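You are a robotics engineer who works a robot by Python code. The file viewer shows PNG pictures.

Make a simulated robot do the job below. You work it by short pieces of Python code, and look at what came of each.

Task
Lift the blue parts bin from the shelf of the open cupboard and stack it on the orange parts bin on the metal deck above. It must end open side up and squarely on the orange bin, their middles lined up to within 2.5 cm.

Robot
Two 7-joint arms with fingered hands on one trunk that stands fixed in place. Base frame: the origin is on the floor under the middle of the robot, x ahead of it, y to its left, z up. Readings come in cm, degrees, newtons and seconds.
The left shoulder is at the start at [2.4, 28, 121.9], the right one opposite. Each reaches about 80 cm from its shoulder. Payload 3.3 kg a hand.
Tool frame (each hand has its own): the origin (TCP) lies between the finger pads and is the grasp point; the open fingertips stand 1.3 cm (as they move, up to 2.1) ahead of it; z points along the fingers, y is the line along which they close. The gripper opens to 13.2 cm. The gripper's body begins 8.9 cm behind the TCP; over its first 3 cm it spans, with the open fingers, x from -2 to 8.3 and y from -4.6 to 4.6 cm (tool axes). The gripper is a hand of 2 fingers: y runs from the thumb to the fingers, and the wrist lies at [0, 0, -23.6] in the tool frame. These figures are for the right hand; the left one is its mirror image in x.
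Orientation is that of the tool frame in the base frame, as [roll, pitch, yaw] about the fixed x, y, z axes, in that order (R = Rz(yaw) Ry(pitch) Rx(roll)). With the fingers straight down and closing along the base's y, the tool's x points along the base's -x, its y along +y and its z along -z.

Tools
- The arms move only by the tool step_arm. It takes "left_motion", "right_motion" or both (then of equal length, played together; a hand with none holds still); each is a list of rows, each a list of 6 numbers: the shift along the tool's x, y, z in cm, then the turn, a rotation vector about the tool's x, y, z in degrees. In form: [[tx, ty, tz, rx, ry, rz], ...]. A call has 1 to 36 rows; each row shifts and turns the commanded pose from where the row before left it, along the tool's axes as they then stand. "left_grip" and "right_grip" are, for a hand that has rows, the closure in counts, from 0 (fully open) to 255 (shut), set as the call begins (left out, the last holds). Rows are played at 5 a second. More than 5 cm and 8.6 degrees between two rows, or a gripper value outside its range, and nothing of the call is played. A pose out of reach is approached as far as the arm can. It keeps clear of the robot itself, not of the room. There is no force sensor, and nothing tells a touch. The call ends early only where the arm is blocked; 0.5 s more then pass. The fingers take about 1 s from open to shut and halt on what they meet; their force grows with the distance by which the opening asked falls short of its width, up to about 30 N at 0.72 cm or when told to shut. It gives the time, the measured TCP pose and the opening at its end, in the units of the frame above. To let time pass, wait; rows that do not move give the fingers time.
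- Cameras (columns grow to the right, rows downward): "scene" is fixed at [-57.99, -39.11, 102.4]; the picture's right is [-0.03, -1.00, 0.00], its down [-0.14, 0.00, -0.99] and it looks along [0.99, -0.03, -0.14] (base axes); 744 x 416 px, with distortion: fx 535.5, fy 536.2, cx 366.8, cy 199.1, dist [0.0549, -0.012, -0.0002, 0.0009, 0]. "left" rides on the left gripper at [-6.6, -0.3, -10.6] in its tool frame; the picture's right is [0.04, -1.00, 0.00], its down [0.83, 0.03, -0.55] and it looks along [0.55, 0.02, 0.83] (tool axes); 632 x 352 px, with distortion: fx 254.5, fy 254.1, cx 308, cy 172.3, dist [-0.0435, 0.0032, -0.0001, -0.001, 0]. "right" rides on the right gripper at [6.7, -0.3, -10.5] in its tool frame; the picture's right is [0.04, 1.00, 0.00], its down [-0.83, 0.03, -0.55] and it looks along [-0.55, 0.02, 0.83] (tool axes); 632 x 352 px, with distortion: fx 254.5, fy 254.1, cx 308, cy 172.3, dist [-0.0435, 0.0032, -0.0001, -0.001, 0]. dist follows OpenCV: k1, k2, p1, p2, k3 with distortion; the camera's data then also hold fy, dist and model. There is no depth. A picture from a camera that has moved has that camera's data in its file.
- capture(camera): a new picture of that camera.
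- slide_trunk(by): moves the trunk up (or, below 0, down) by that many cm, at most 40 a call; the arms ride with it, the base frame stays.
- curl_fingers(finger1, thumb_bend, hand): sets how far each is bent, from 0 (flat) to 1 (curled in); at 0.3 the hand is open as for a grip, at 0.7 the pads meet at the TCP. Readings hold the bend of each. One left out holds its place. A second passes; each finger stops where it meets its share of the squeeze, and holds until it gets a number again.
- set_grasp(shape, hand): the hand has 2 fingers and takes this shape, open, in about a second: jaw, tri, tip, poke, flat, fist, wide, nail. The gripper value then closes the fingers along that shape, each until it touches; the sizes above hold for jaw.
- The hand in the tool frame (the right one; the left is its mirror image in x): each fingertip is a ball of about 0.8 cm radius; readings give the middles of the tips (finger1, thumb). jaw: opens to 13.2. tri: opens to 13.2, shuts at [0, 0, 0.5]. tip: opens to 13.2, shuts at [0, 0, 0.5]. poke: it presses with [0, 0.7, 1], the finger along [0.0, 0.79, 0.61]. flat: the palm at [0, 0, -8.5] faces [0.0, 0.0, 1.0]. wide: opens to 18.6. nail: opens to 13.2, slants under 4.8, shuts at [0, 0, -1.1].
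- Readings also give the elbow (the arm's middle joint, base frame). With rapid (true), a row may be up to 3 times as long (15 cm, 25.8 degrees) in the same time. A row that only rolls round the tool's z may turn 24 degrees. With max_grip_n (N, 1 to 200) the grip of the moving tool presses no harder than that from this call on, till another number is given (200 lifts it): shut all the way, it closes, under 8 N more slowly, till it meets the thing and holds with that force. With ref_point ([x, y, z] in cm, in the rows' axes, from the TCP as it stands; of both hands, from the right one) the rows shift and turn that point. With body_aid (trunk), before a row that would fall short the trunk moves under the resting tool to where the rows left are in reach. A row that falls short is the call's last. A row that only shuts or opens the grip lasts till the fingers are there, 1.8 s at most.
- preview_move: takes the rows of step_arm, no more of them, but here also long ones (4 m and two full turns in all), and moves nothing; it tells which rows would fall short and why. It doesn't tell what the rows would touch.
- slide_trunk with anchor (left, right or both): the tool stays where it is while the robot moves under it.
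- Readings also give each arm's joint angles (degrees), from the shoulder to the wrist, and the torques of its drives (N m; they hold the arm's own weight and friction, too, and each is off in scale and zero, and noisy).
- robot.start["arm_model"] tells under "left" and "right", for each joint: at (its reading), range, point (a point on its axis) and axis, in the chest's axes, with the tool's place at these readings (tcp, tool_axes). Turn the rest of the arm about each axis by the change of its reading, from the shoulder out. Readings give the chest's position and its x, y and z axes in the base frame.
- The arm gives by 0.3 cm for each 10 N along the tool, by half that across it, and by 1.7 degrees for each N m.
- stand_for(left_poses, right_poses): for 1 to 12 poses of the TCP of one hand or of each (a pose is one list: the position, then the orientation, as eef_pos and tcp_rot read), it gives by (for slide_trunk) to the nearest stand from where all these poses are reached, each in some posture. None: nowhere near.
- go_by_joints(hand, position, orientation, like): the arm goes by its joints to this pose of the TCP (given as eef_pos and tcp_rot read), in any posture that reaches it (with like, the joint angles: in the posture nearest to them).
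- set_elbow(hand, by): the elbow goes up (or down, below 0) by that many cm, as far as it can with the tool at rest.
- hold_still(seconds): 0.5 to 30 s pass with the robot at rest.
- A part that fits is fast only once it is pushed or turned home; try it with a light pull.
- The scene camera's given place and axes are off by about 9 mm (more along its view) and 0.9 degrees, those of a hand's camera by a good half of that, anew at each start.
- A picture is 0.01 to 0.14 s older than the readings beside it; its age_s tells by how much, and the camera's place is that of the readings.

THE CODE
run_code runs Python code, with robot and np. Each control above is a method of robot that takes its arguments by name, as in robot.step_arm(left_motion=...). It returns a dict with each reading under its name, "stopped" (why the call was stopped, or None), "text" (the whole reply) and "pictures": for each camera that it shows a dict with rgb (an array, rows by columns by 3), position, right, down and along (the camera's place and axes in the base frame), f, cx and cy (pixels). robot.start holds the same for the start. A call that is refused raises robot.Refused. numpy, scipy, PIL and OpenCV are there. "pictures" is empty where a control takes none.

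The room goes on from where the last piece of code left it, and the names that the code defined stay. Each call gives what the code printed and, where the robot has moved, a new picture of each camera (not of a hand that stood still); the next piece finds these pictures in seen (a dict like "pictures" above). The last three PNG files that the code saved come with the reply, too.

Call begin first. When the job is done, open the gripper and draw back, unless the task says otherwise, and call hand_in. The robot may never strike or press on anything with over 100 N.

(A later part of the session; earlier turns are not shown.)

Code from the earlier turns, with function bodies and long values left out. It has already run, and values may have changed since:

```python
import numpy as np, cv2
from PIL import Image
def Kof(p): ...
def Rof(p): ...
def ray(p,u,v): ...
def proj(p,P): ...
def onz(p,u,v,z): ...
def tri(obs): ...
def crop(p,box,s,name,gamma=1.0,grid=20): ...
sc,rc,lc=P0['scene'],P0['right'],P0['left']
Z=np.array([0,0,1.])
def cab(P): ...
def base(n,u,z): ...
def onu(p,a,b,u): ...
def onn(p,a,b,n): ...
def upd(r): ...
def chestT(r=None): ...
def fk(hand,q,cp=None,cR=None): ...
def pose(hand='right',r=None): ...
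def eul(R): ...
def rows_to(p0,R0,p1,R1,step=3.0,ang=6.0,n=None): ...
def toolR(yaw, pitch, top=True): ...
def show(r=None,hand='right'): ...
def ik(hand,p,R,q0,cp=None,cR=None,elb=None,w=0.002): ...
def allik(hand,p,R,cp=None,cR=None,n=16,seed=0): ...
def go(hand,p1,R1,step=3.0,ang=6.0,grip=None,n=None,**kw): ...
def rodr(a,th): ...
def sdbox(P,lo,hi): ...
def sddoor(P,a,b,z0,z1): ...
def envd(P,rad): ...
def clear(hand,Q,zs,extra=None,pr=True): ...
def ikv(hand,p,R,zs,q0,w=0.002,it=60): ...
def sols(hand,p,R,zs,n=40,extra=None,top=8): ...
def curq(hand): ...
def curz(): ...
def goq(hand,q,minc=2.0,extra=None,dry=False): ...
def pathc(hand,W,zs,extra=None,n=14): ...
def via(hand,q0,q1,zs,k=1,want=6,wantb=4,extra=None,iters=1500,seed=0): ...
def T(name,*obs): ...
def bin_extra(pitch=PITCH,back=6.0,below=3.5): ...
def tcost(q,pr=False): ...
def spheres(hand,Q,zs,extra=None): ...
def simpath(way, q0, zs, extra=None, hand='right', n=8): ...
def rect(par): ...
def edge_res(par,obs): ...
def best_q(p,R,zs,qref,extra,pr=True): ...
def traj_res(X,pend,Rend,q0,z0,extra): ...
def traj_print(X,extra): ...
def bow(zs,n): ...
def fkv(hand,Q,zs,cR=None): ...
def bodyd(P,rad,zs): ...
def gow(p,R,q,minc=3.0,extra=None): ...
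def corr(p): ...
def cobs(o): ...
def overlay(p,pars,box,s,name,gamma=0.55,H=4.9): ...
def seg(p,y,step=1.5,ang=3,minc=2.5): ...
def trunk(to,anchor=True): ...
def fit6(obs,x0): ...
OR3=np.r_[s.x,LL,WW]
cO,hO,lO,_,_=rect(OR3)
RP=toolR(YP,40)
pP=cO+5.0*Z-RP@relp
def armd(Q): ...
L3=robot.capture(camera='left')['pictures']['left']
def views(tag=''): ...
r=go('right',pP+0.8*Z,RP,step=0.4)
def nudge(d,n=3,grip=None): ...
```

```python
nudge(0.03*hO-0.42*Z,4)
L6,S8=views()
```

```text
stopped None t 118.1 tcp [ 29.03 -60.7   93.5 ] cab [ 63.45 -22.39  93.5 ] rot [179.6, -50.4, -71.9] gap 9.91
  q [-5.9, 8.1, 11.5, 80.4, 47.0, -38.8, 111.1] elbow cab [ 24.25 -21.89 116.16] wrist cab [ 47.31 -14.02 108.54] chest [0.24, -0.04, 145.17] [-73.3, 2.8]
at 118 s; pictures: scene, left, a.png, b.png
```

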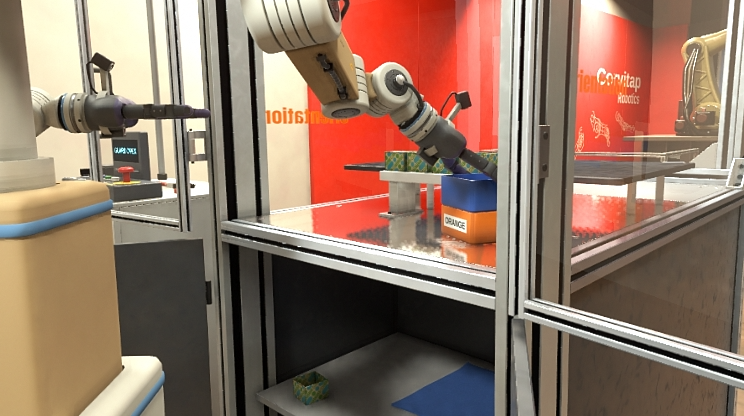

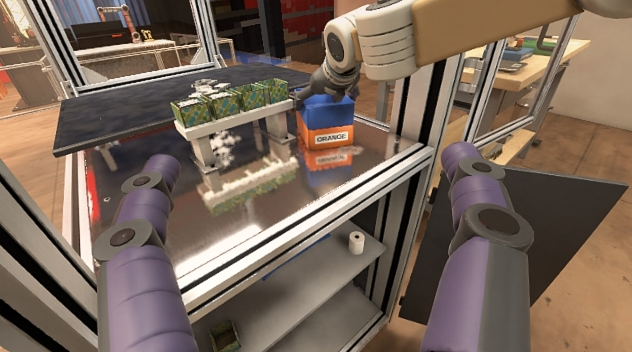

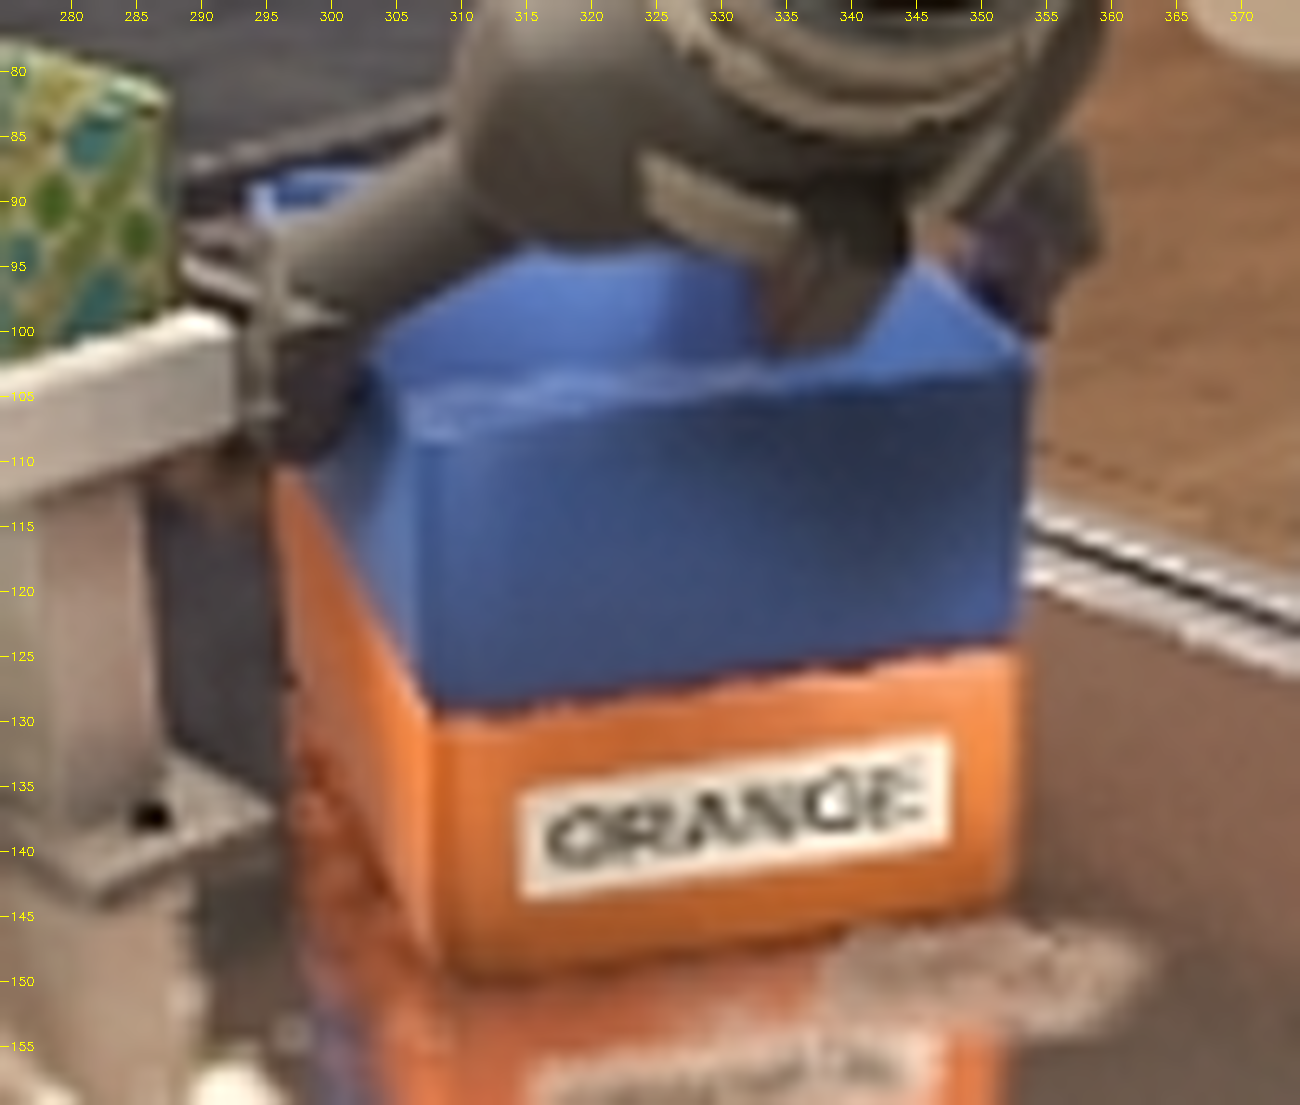

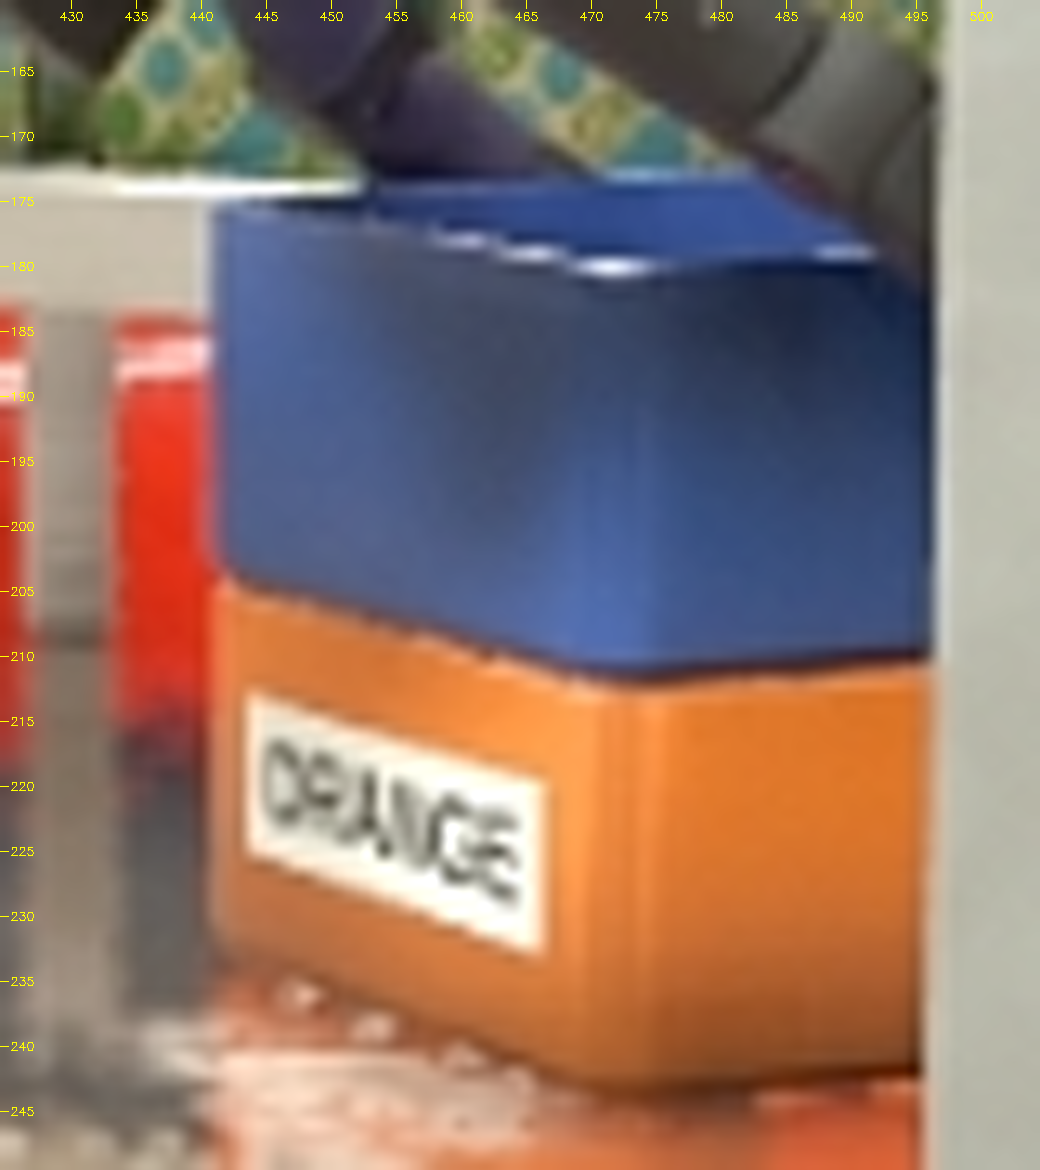

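```python
r=upd(robot.step_arm(right_motion=[[0]*6]*6,right_grip=26));show(r);print(r['right_fingertips'])
L7,S9=views()
```

```text
stopped None t 120.3 tcp [ 29.02 -60.91  93.13] cab [ 63.59 -22.55  93.13] rot [179.9, -50.2, -72.0] gap 11.9
  q [-6.0, 8.1, 11.7, 80.2, 46.4, -38.7, 111.5] elbow cab [ 24.37 -21.74 116.54] wrist cab [ 47.45 -14.28 108.24] chest [0.32, -0.03, 145.12] [-73.3, 2.8]
[[0.01, 6.79, 0.53], [0.07, -6.8, 0.53]]
at 120 s; pictures: scene, right, left, a.png, b.png
```

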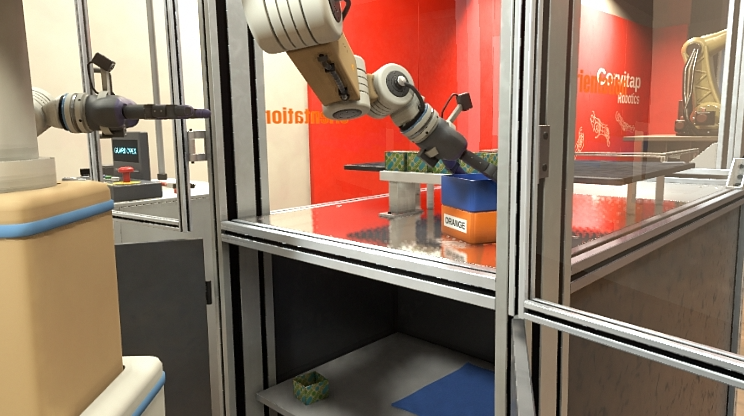

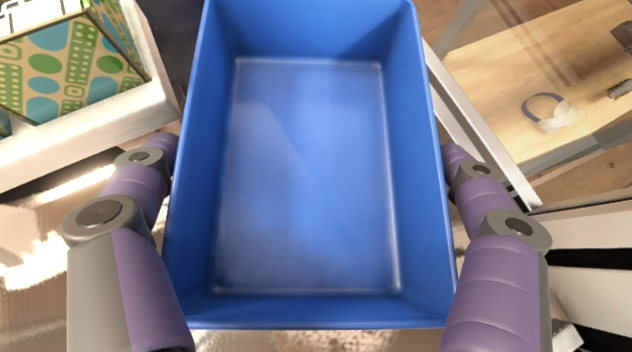

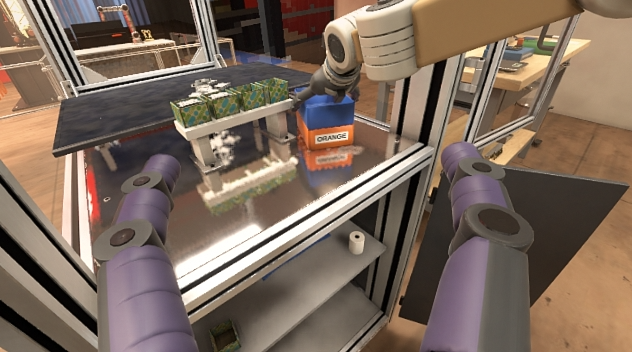

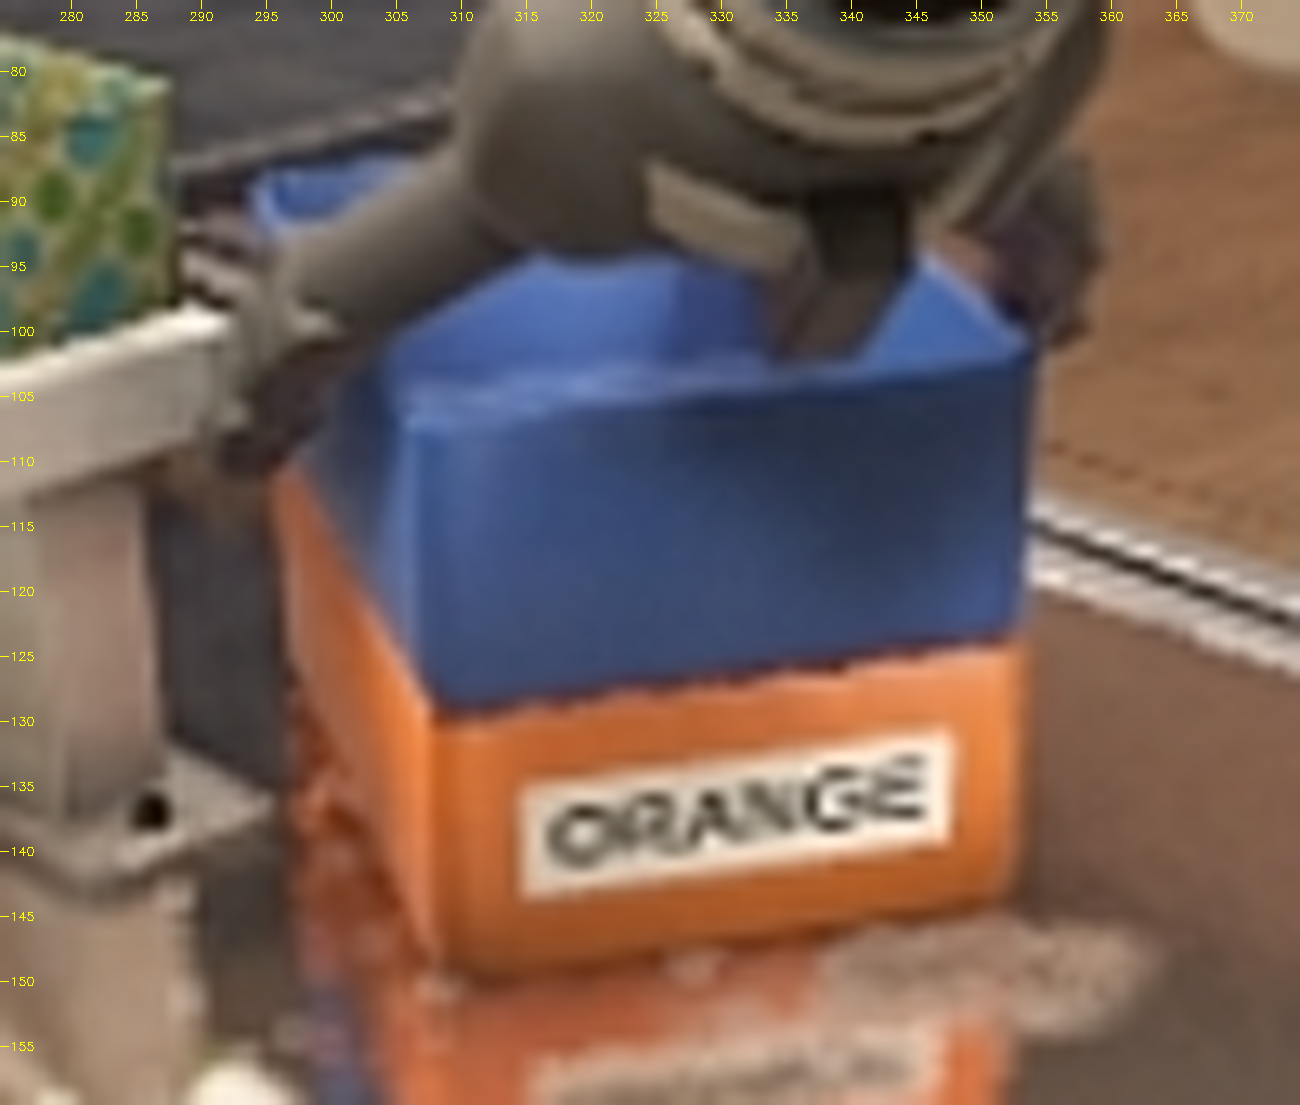

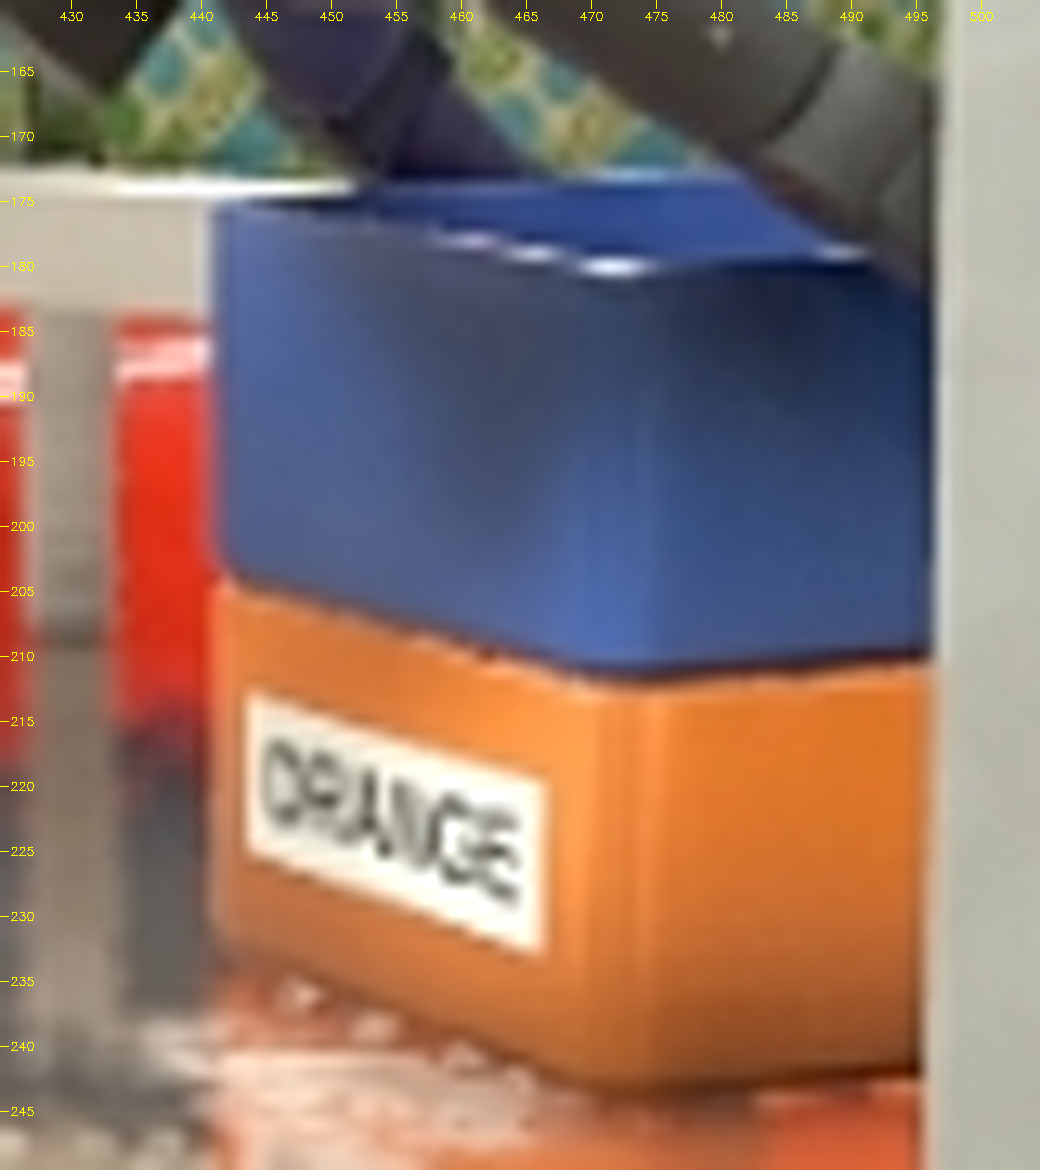

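```python
nudge(3.5*Z-1.5*hO,7)
nudge(4.5*Z-7*hO,6)
r=upd(robot.step_arm(right_motion=[[0]*6]*3,right_grip=0));show(r);clear('right',curq('right'),curz())
E1=robot.capture(camera='right')['pictures']['right']
BT=OR3.copy();BT[2]+=4.95
overlay(corr(E1),[(BT,(255,255,0))],(170,0,450,260),4,'c.png',1.0)
L8,S10=views()
```

```text
stopped None t 122.1 tcp [ 28.59 -59.41  96.68] cab [ 62.23 -21.79  96.68] rot [179.8, -50.0, -72.4] gap 11.9
  q [-7.8, 6.9, 9.7, 91.3, 55.7, -44.2, 101.6] elbow cab [ 23.45 -21.81 116.24] wrist cab [ 46.21 -13.4  111.85] chest [0.32, -0.02, 145.12] [-73.3, 2.8]
stopped None t 123.9 tcp [ 26.3  -52.75 101.22] cab [ 55.9  -18.7  101.22] rot [179.8, -50.0, -72.5] gap 11.9
  q [-9.6, -7.1, 8.8, 110.5, 71.5, -38.8, 75.4] elbow cab [ 17.65 -17.8  116.19] wrist cab [ 39.9  -10.28 116.39] chest [0.3, -0.13, 145.13] [-73.3, 2.8]
stopped None t 124.9 tcp [ 26.31 -52.75 101.22] cab [ 55.9  -18.7  101.22] rot [179.8, -50.1, -72.5] gap 13.19
  q [-9.6, -7.0, 8.8, 110.5, 71.5, -38.7, 75.5] elbow cab [ 17.65 -17.8  116.19] wrist cab [ 39.88 -10.26 116.36] chest [0.3, -0.11, 145.13] [-73.3, 2.8]
  clear [(0.2, 'body', 'upper0.7', 0), (8.6, 'postR', 'f1', 0), (9.1, 'stand', 'f2', 0), (10.3, 'wallR', 'f1', 0)]
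at 125 s; pictures: scene, right, left, c.png, a.png, b.png
```

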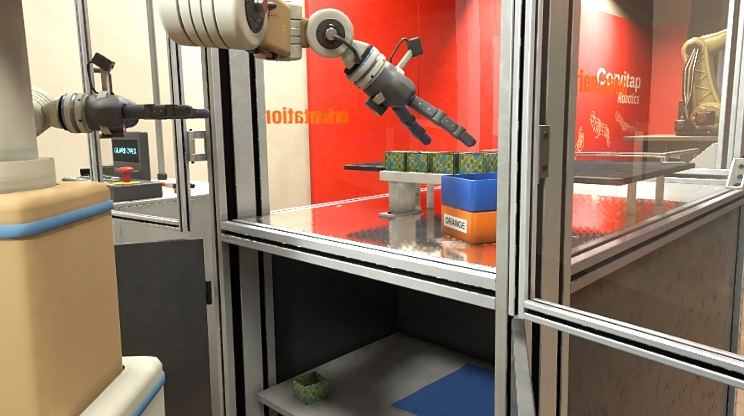

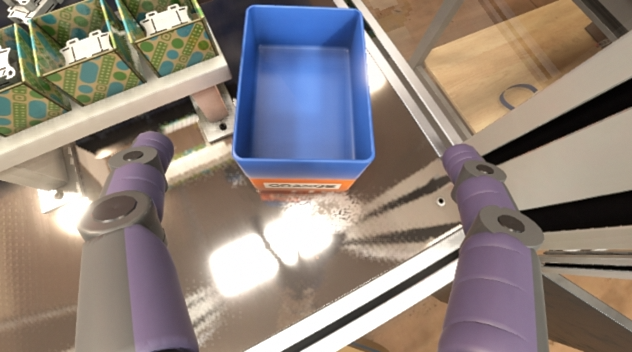

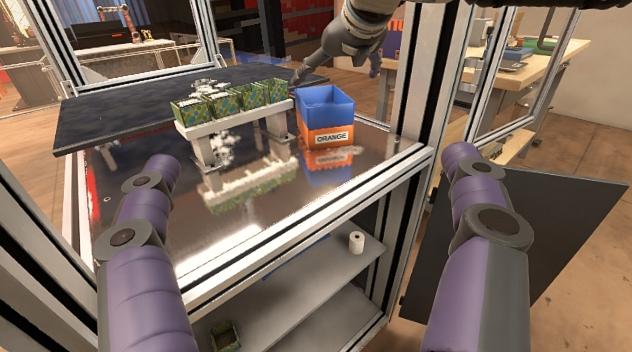

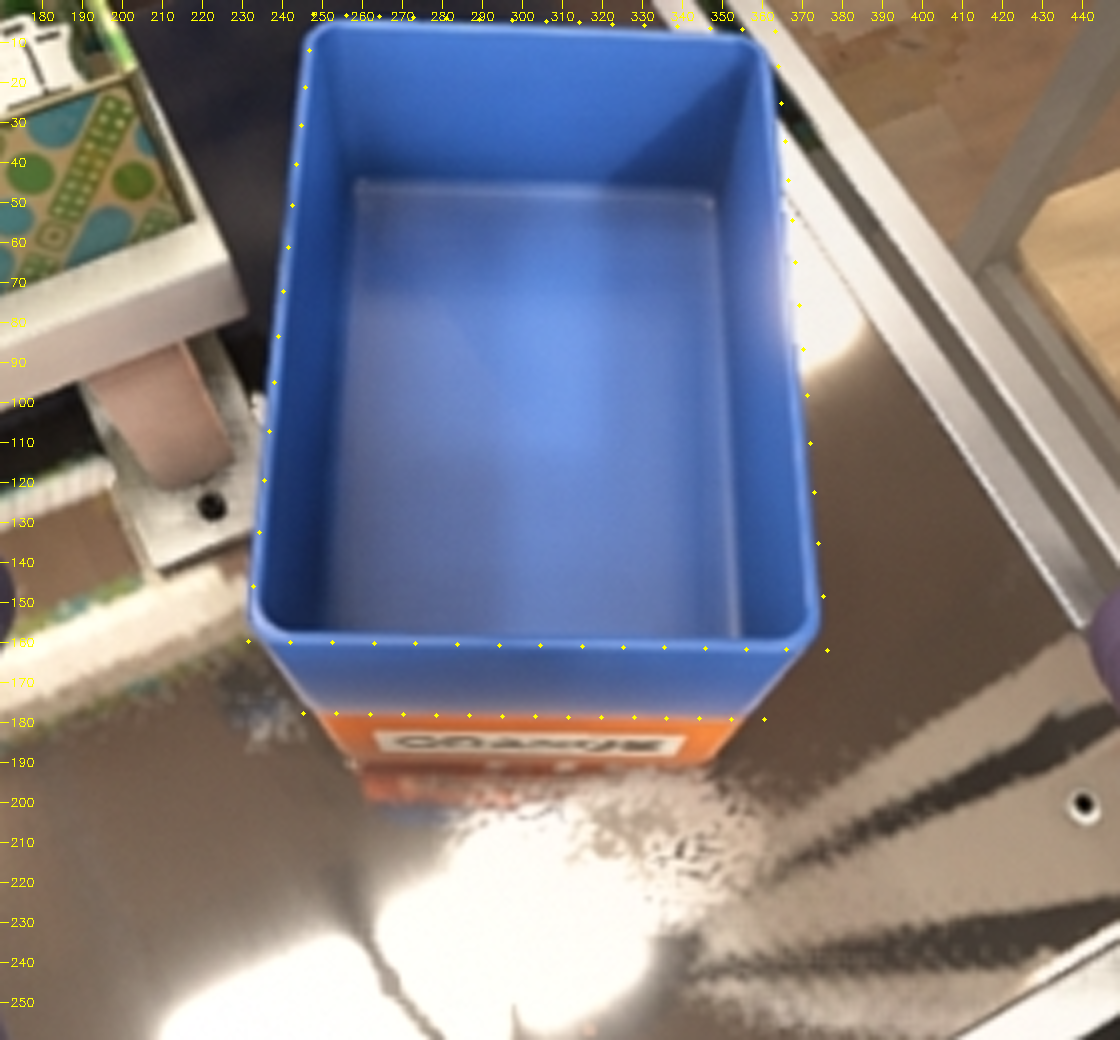

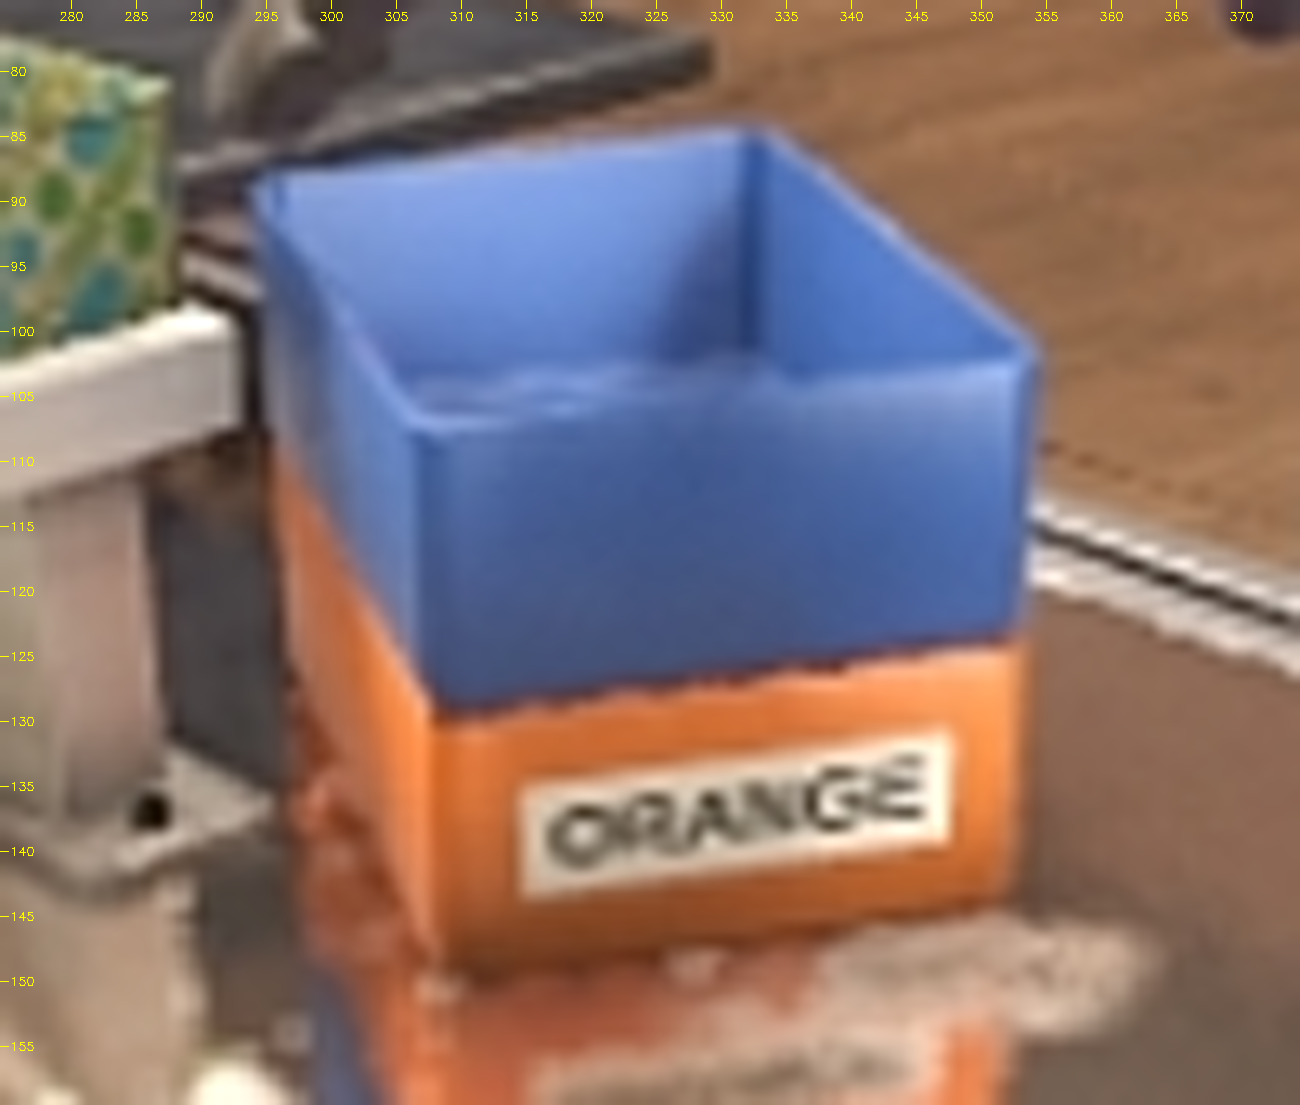

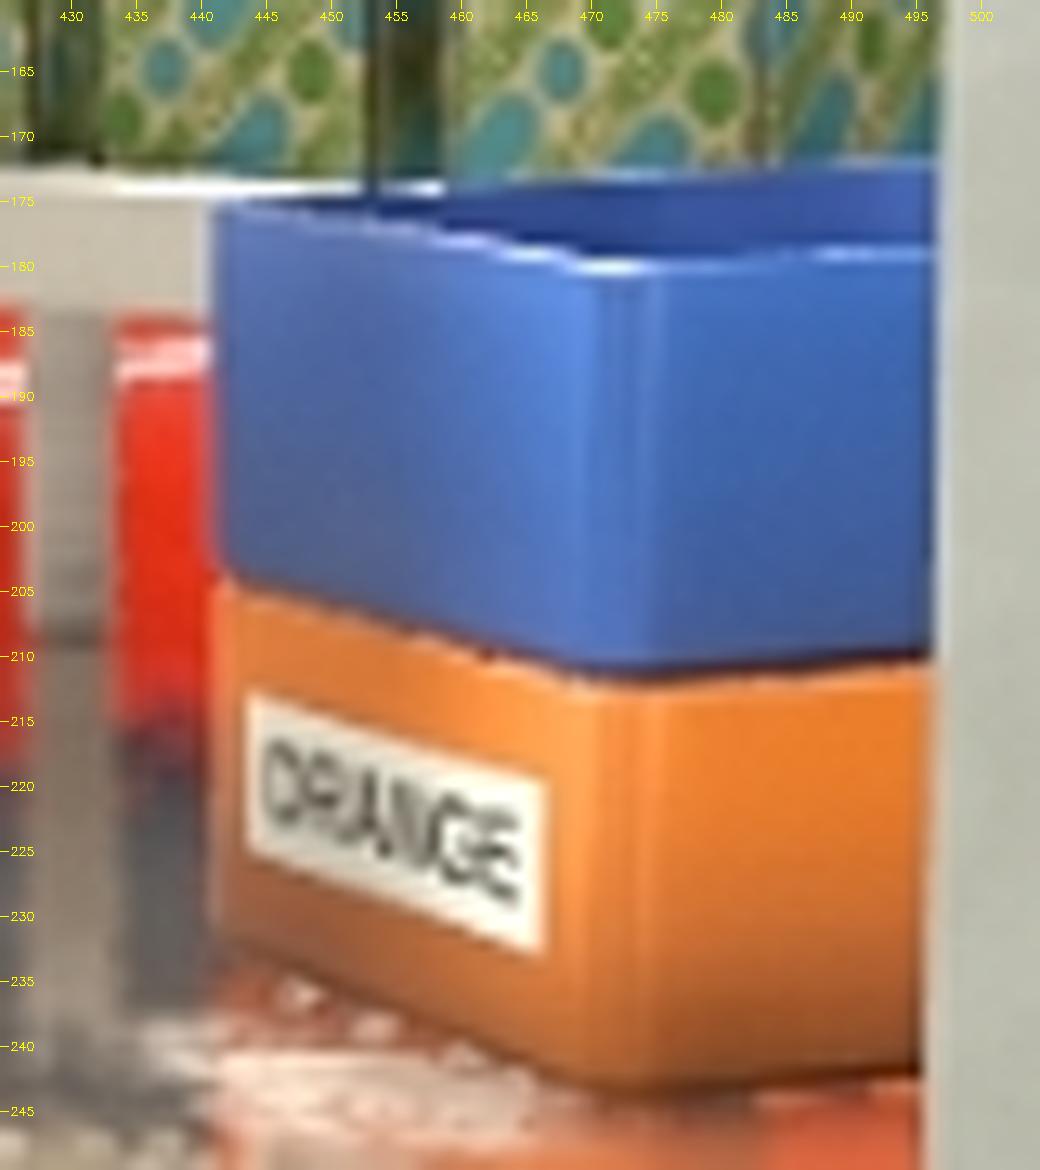

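```python
r=go('left',base(9,31,112),toolR(-33,-12,False),step=2.5)
for w in [(base(49,-4,102),toolR(7,36)),(base(40,8,102),toolR(40,34))]:
    r=go('right',*w,step=2.5,ang=5);clear('right',curq('right'),curz())
    if r['stopped']: break
r=upd(robot.hold_still(seconds=5))
S11=robot.capture(camera='scene')['pictures']['scene']
a=crop(sc,(250,135,520,416),2.8,'a.png',0.7,0);b=crop(S11,(250,135,520,416),2.8,'a.png',0.7,0)
Image.fromarray(np.hstack([a,b])).save('a.png')
crop(S11,(425,160,505,250),13,'b.png',0.9,5)
```

```text
stopped None t 128.4 tcp [ 28.39  15.86 112.15] cab [  8.86  31.29 112.15] rot [0.3, 78.0, -78.0] gap 13.21
  q [9.1, 51.1, -56.8, 86.5, -7.7, 62.1, 118.4] elbow cab [-30.14  39.56 125.61] wrist cab [-10.43  43.97 107.24] chest [0.21, 0.14, 145.1] [-73.3, 2.8]
stopped None t 131.0 tcp [ 31.94 -37.53 101.95] cab [ 49.12  -3.95 101.95] rot [-179.9, -54.0, -37.8] gap 13.19
  q [-25.9, -6.4, -12.1, 118.4, 52.2, -30.2, 78.2] elbow cab [ 11.67 -22.66 117.59] wrist cab [ 30.19  -6.39 115.82] chest [0.16, 0.16, 145.09] [-73.3, 2.8]
  clear [(-0.3, 'body', 'upper0.7', 0), (15.3, 'deck', 'f1', 0), (18.1, 'stand', 'f1', 0), (20.8, 'postL', 'f2', 0)]
stopped None t 132.9 tcp [ 33.95 -22.68 101.99] cab [ 40.04   7.97 101.99] rot [179.8, -55.8, -5.0] gap 13.19
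  q [-30.0, 3.1, -26.0, 119.0, 34.8, -29.1, 79.5] elbow cab [ 12.59 -27.39 118.5 ] wrist cab [ 25.04  -4.51 115.26] chest [0.14, 0.27, 145.05] [-73.3, 2.8]
  clear [(0.2, 'body', 'fore1.0', 0), (12.2, 'postL', 'f2', 0), (13.5, 'wallL', 'f2', 0), (14.4, 'upL', 'f2', 0)]
at 138 s; pictures: scene, right, left, a.png, b.png
```

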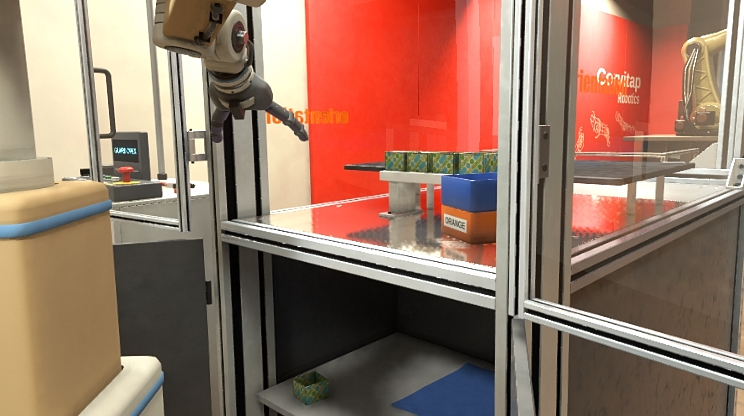

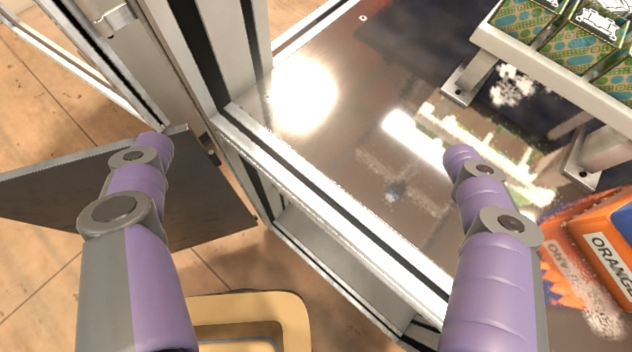

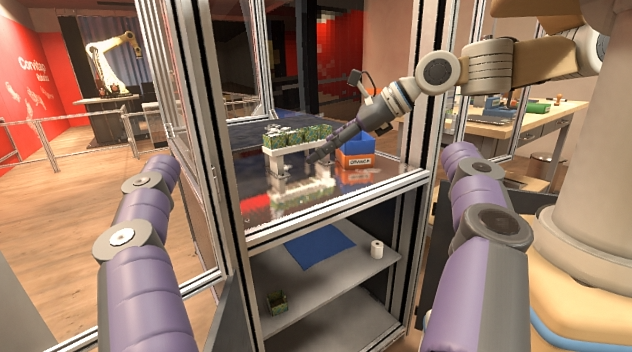

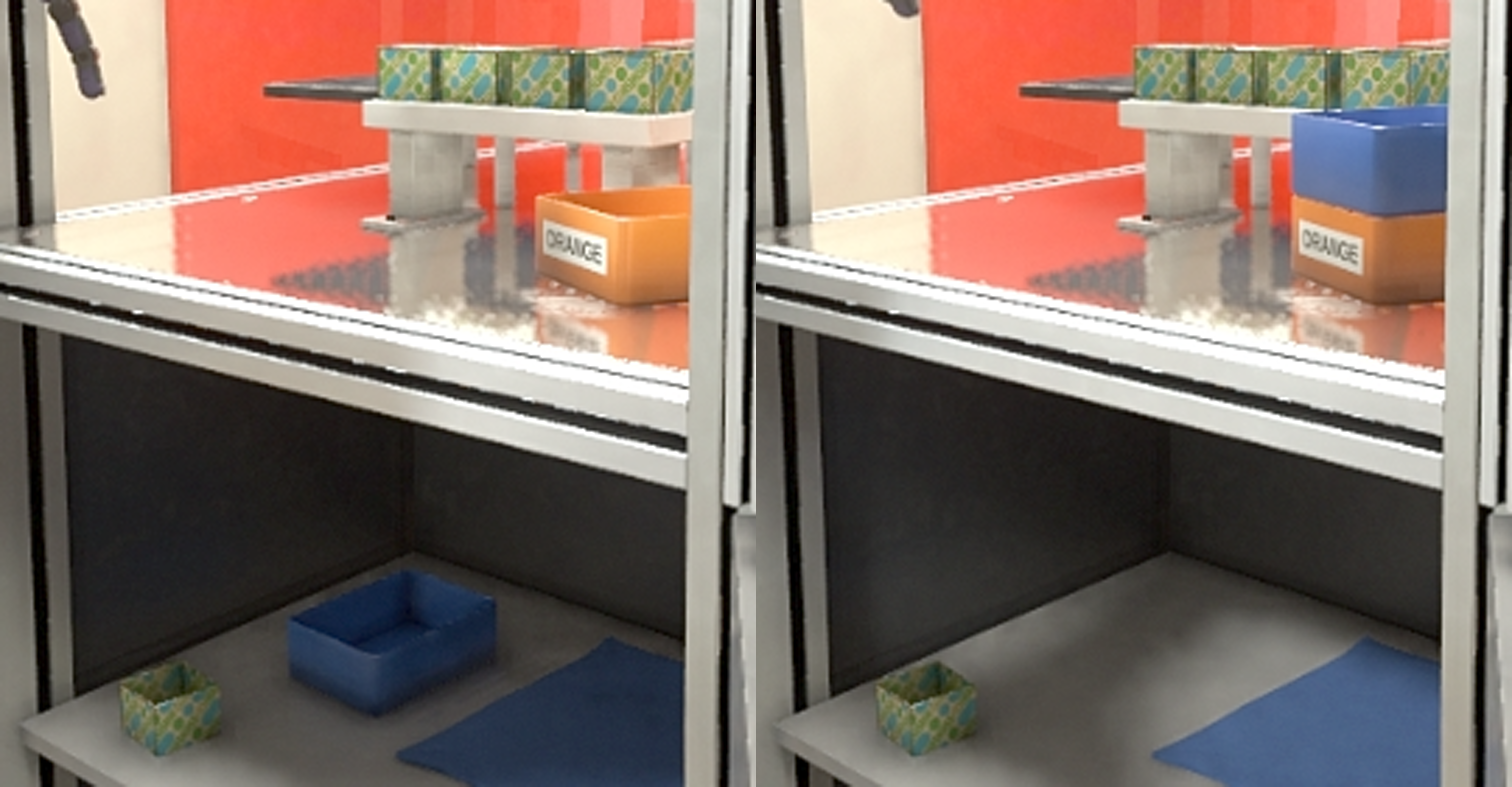

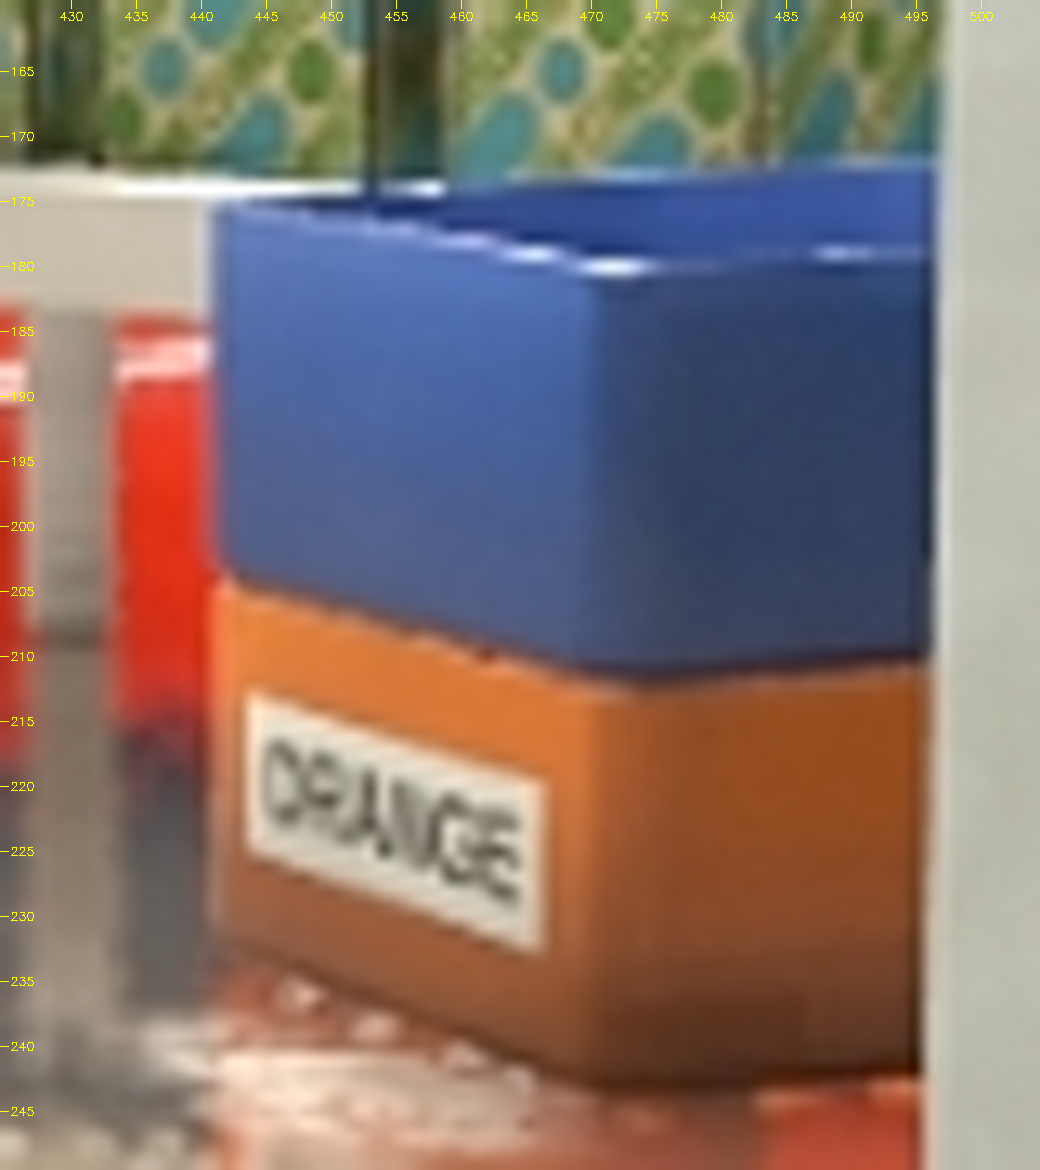

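Request:
hand_in()

```text
Handed in.
```

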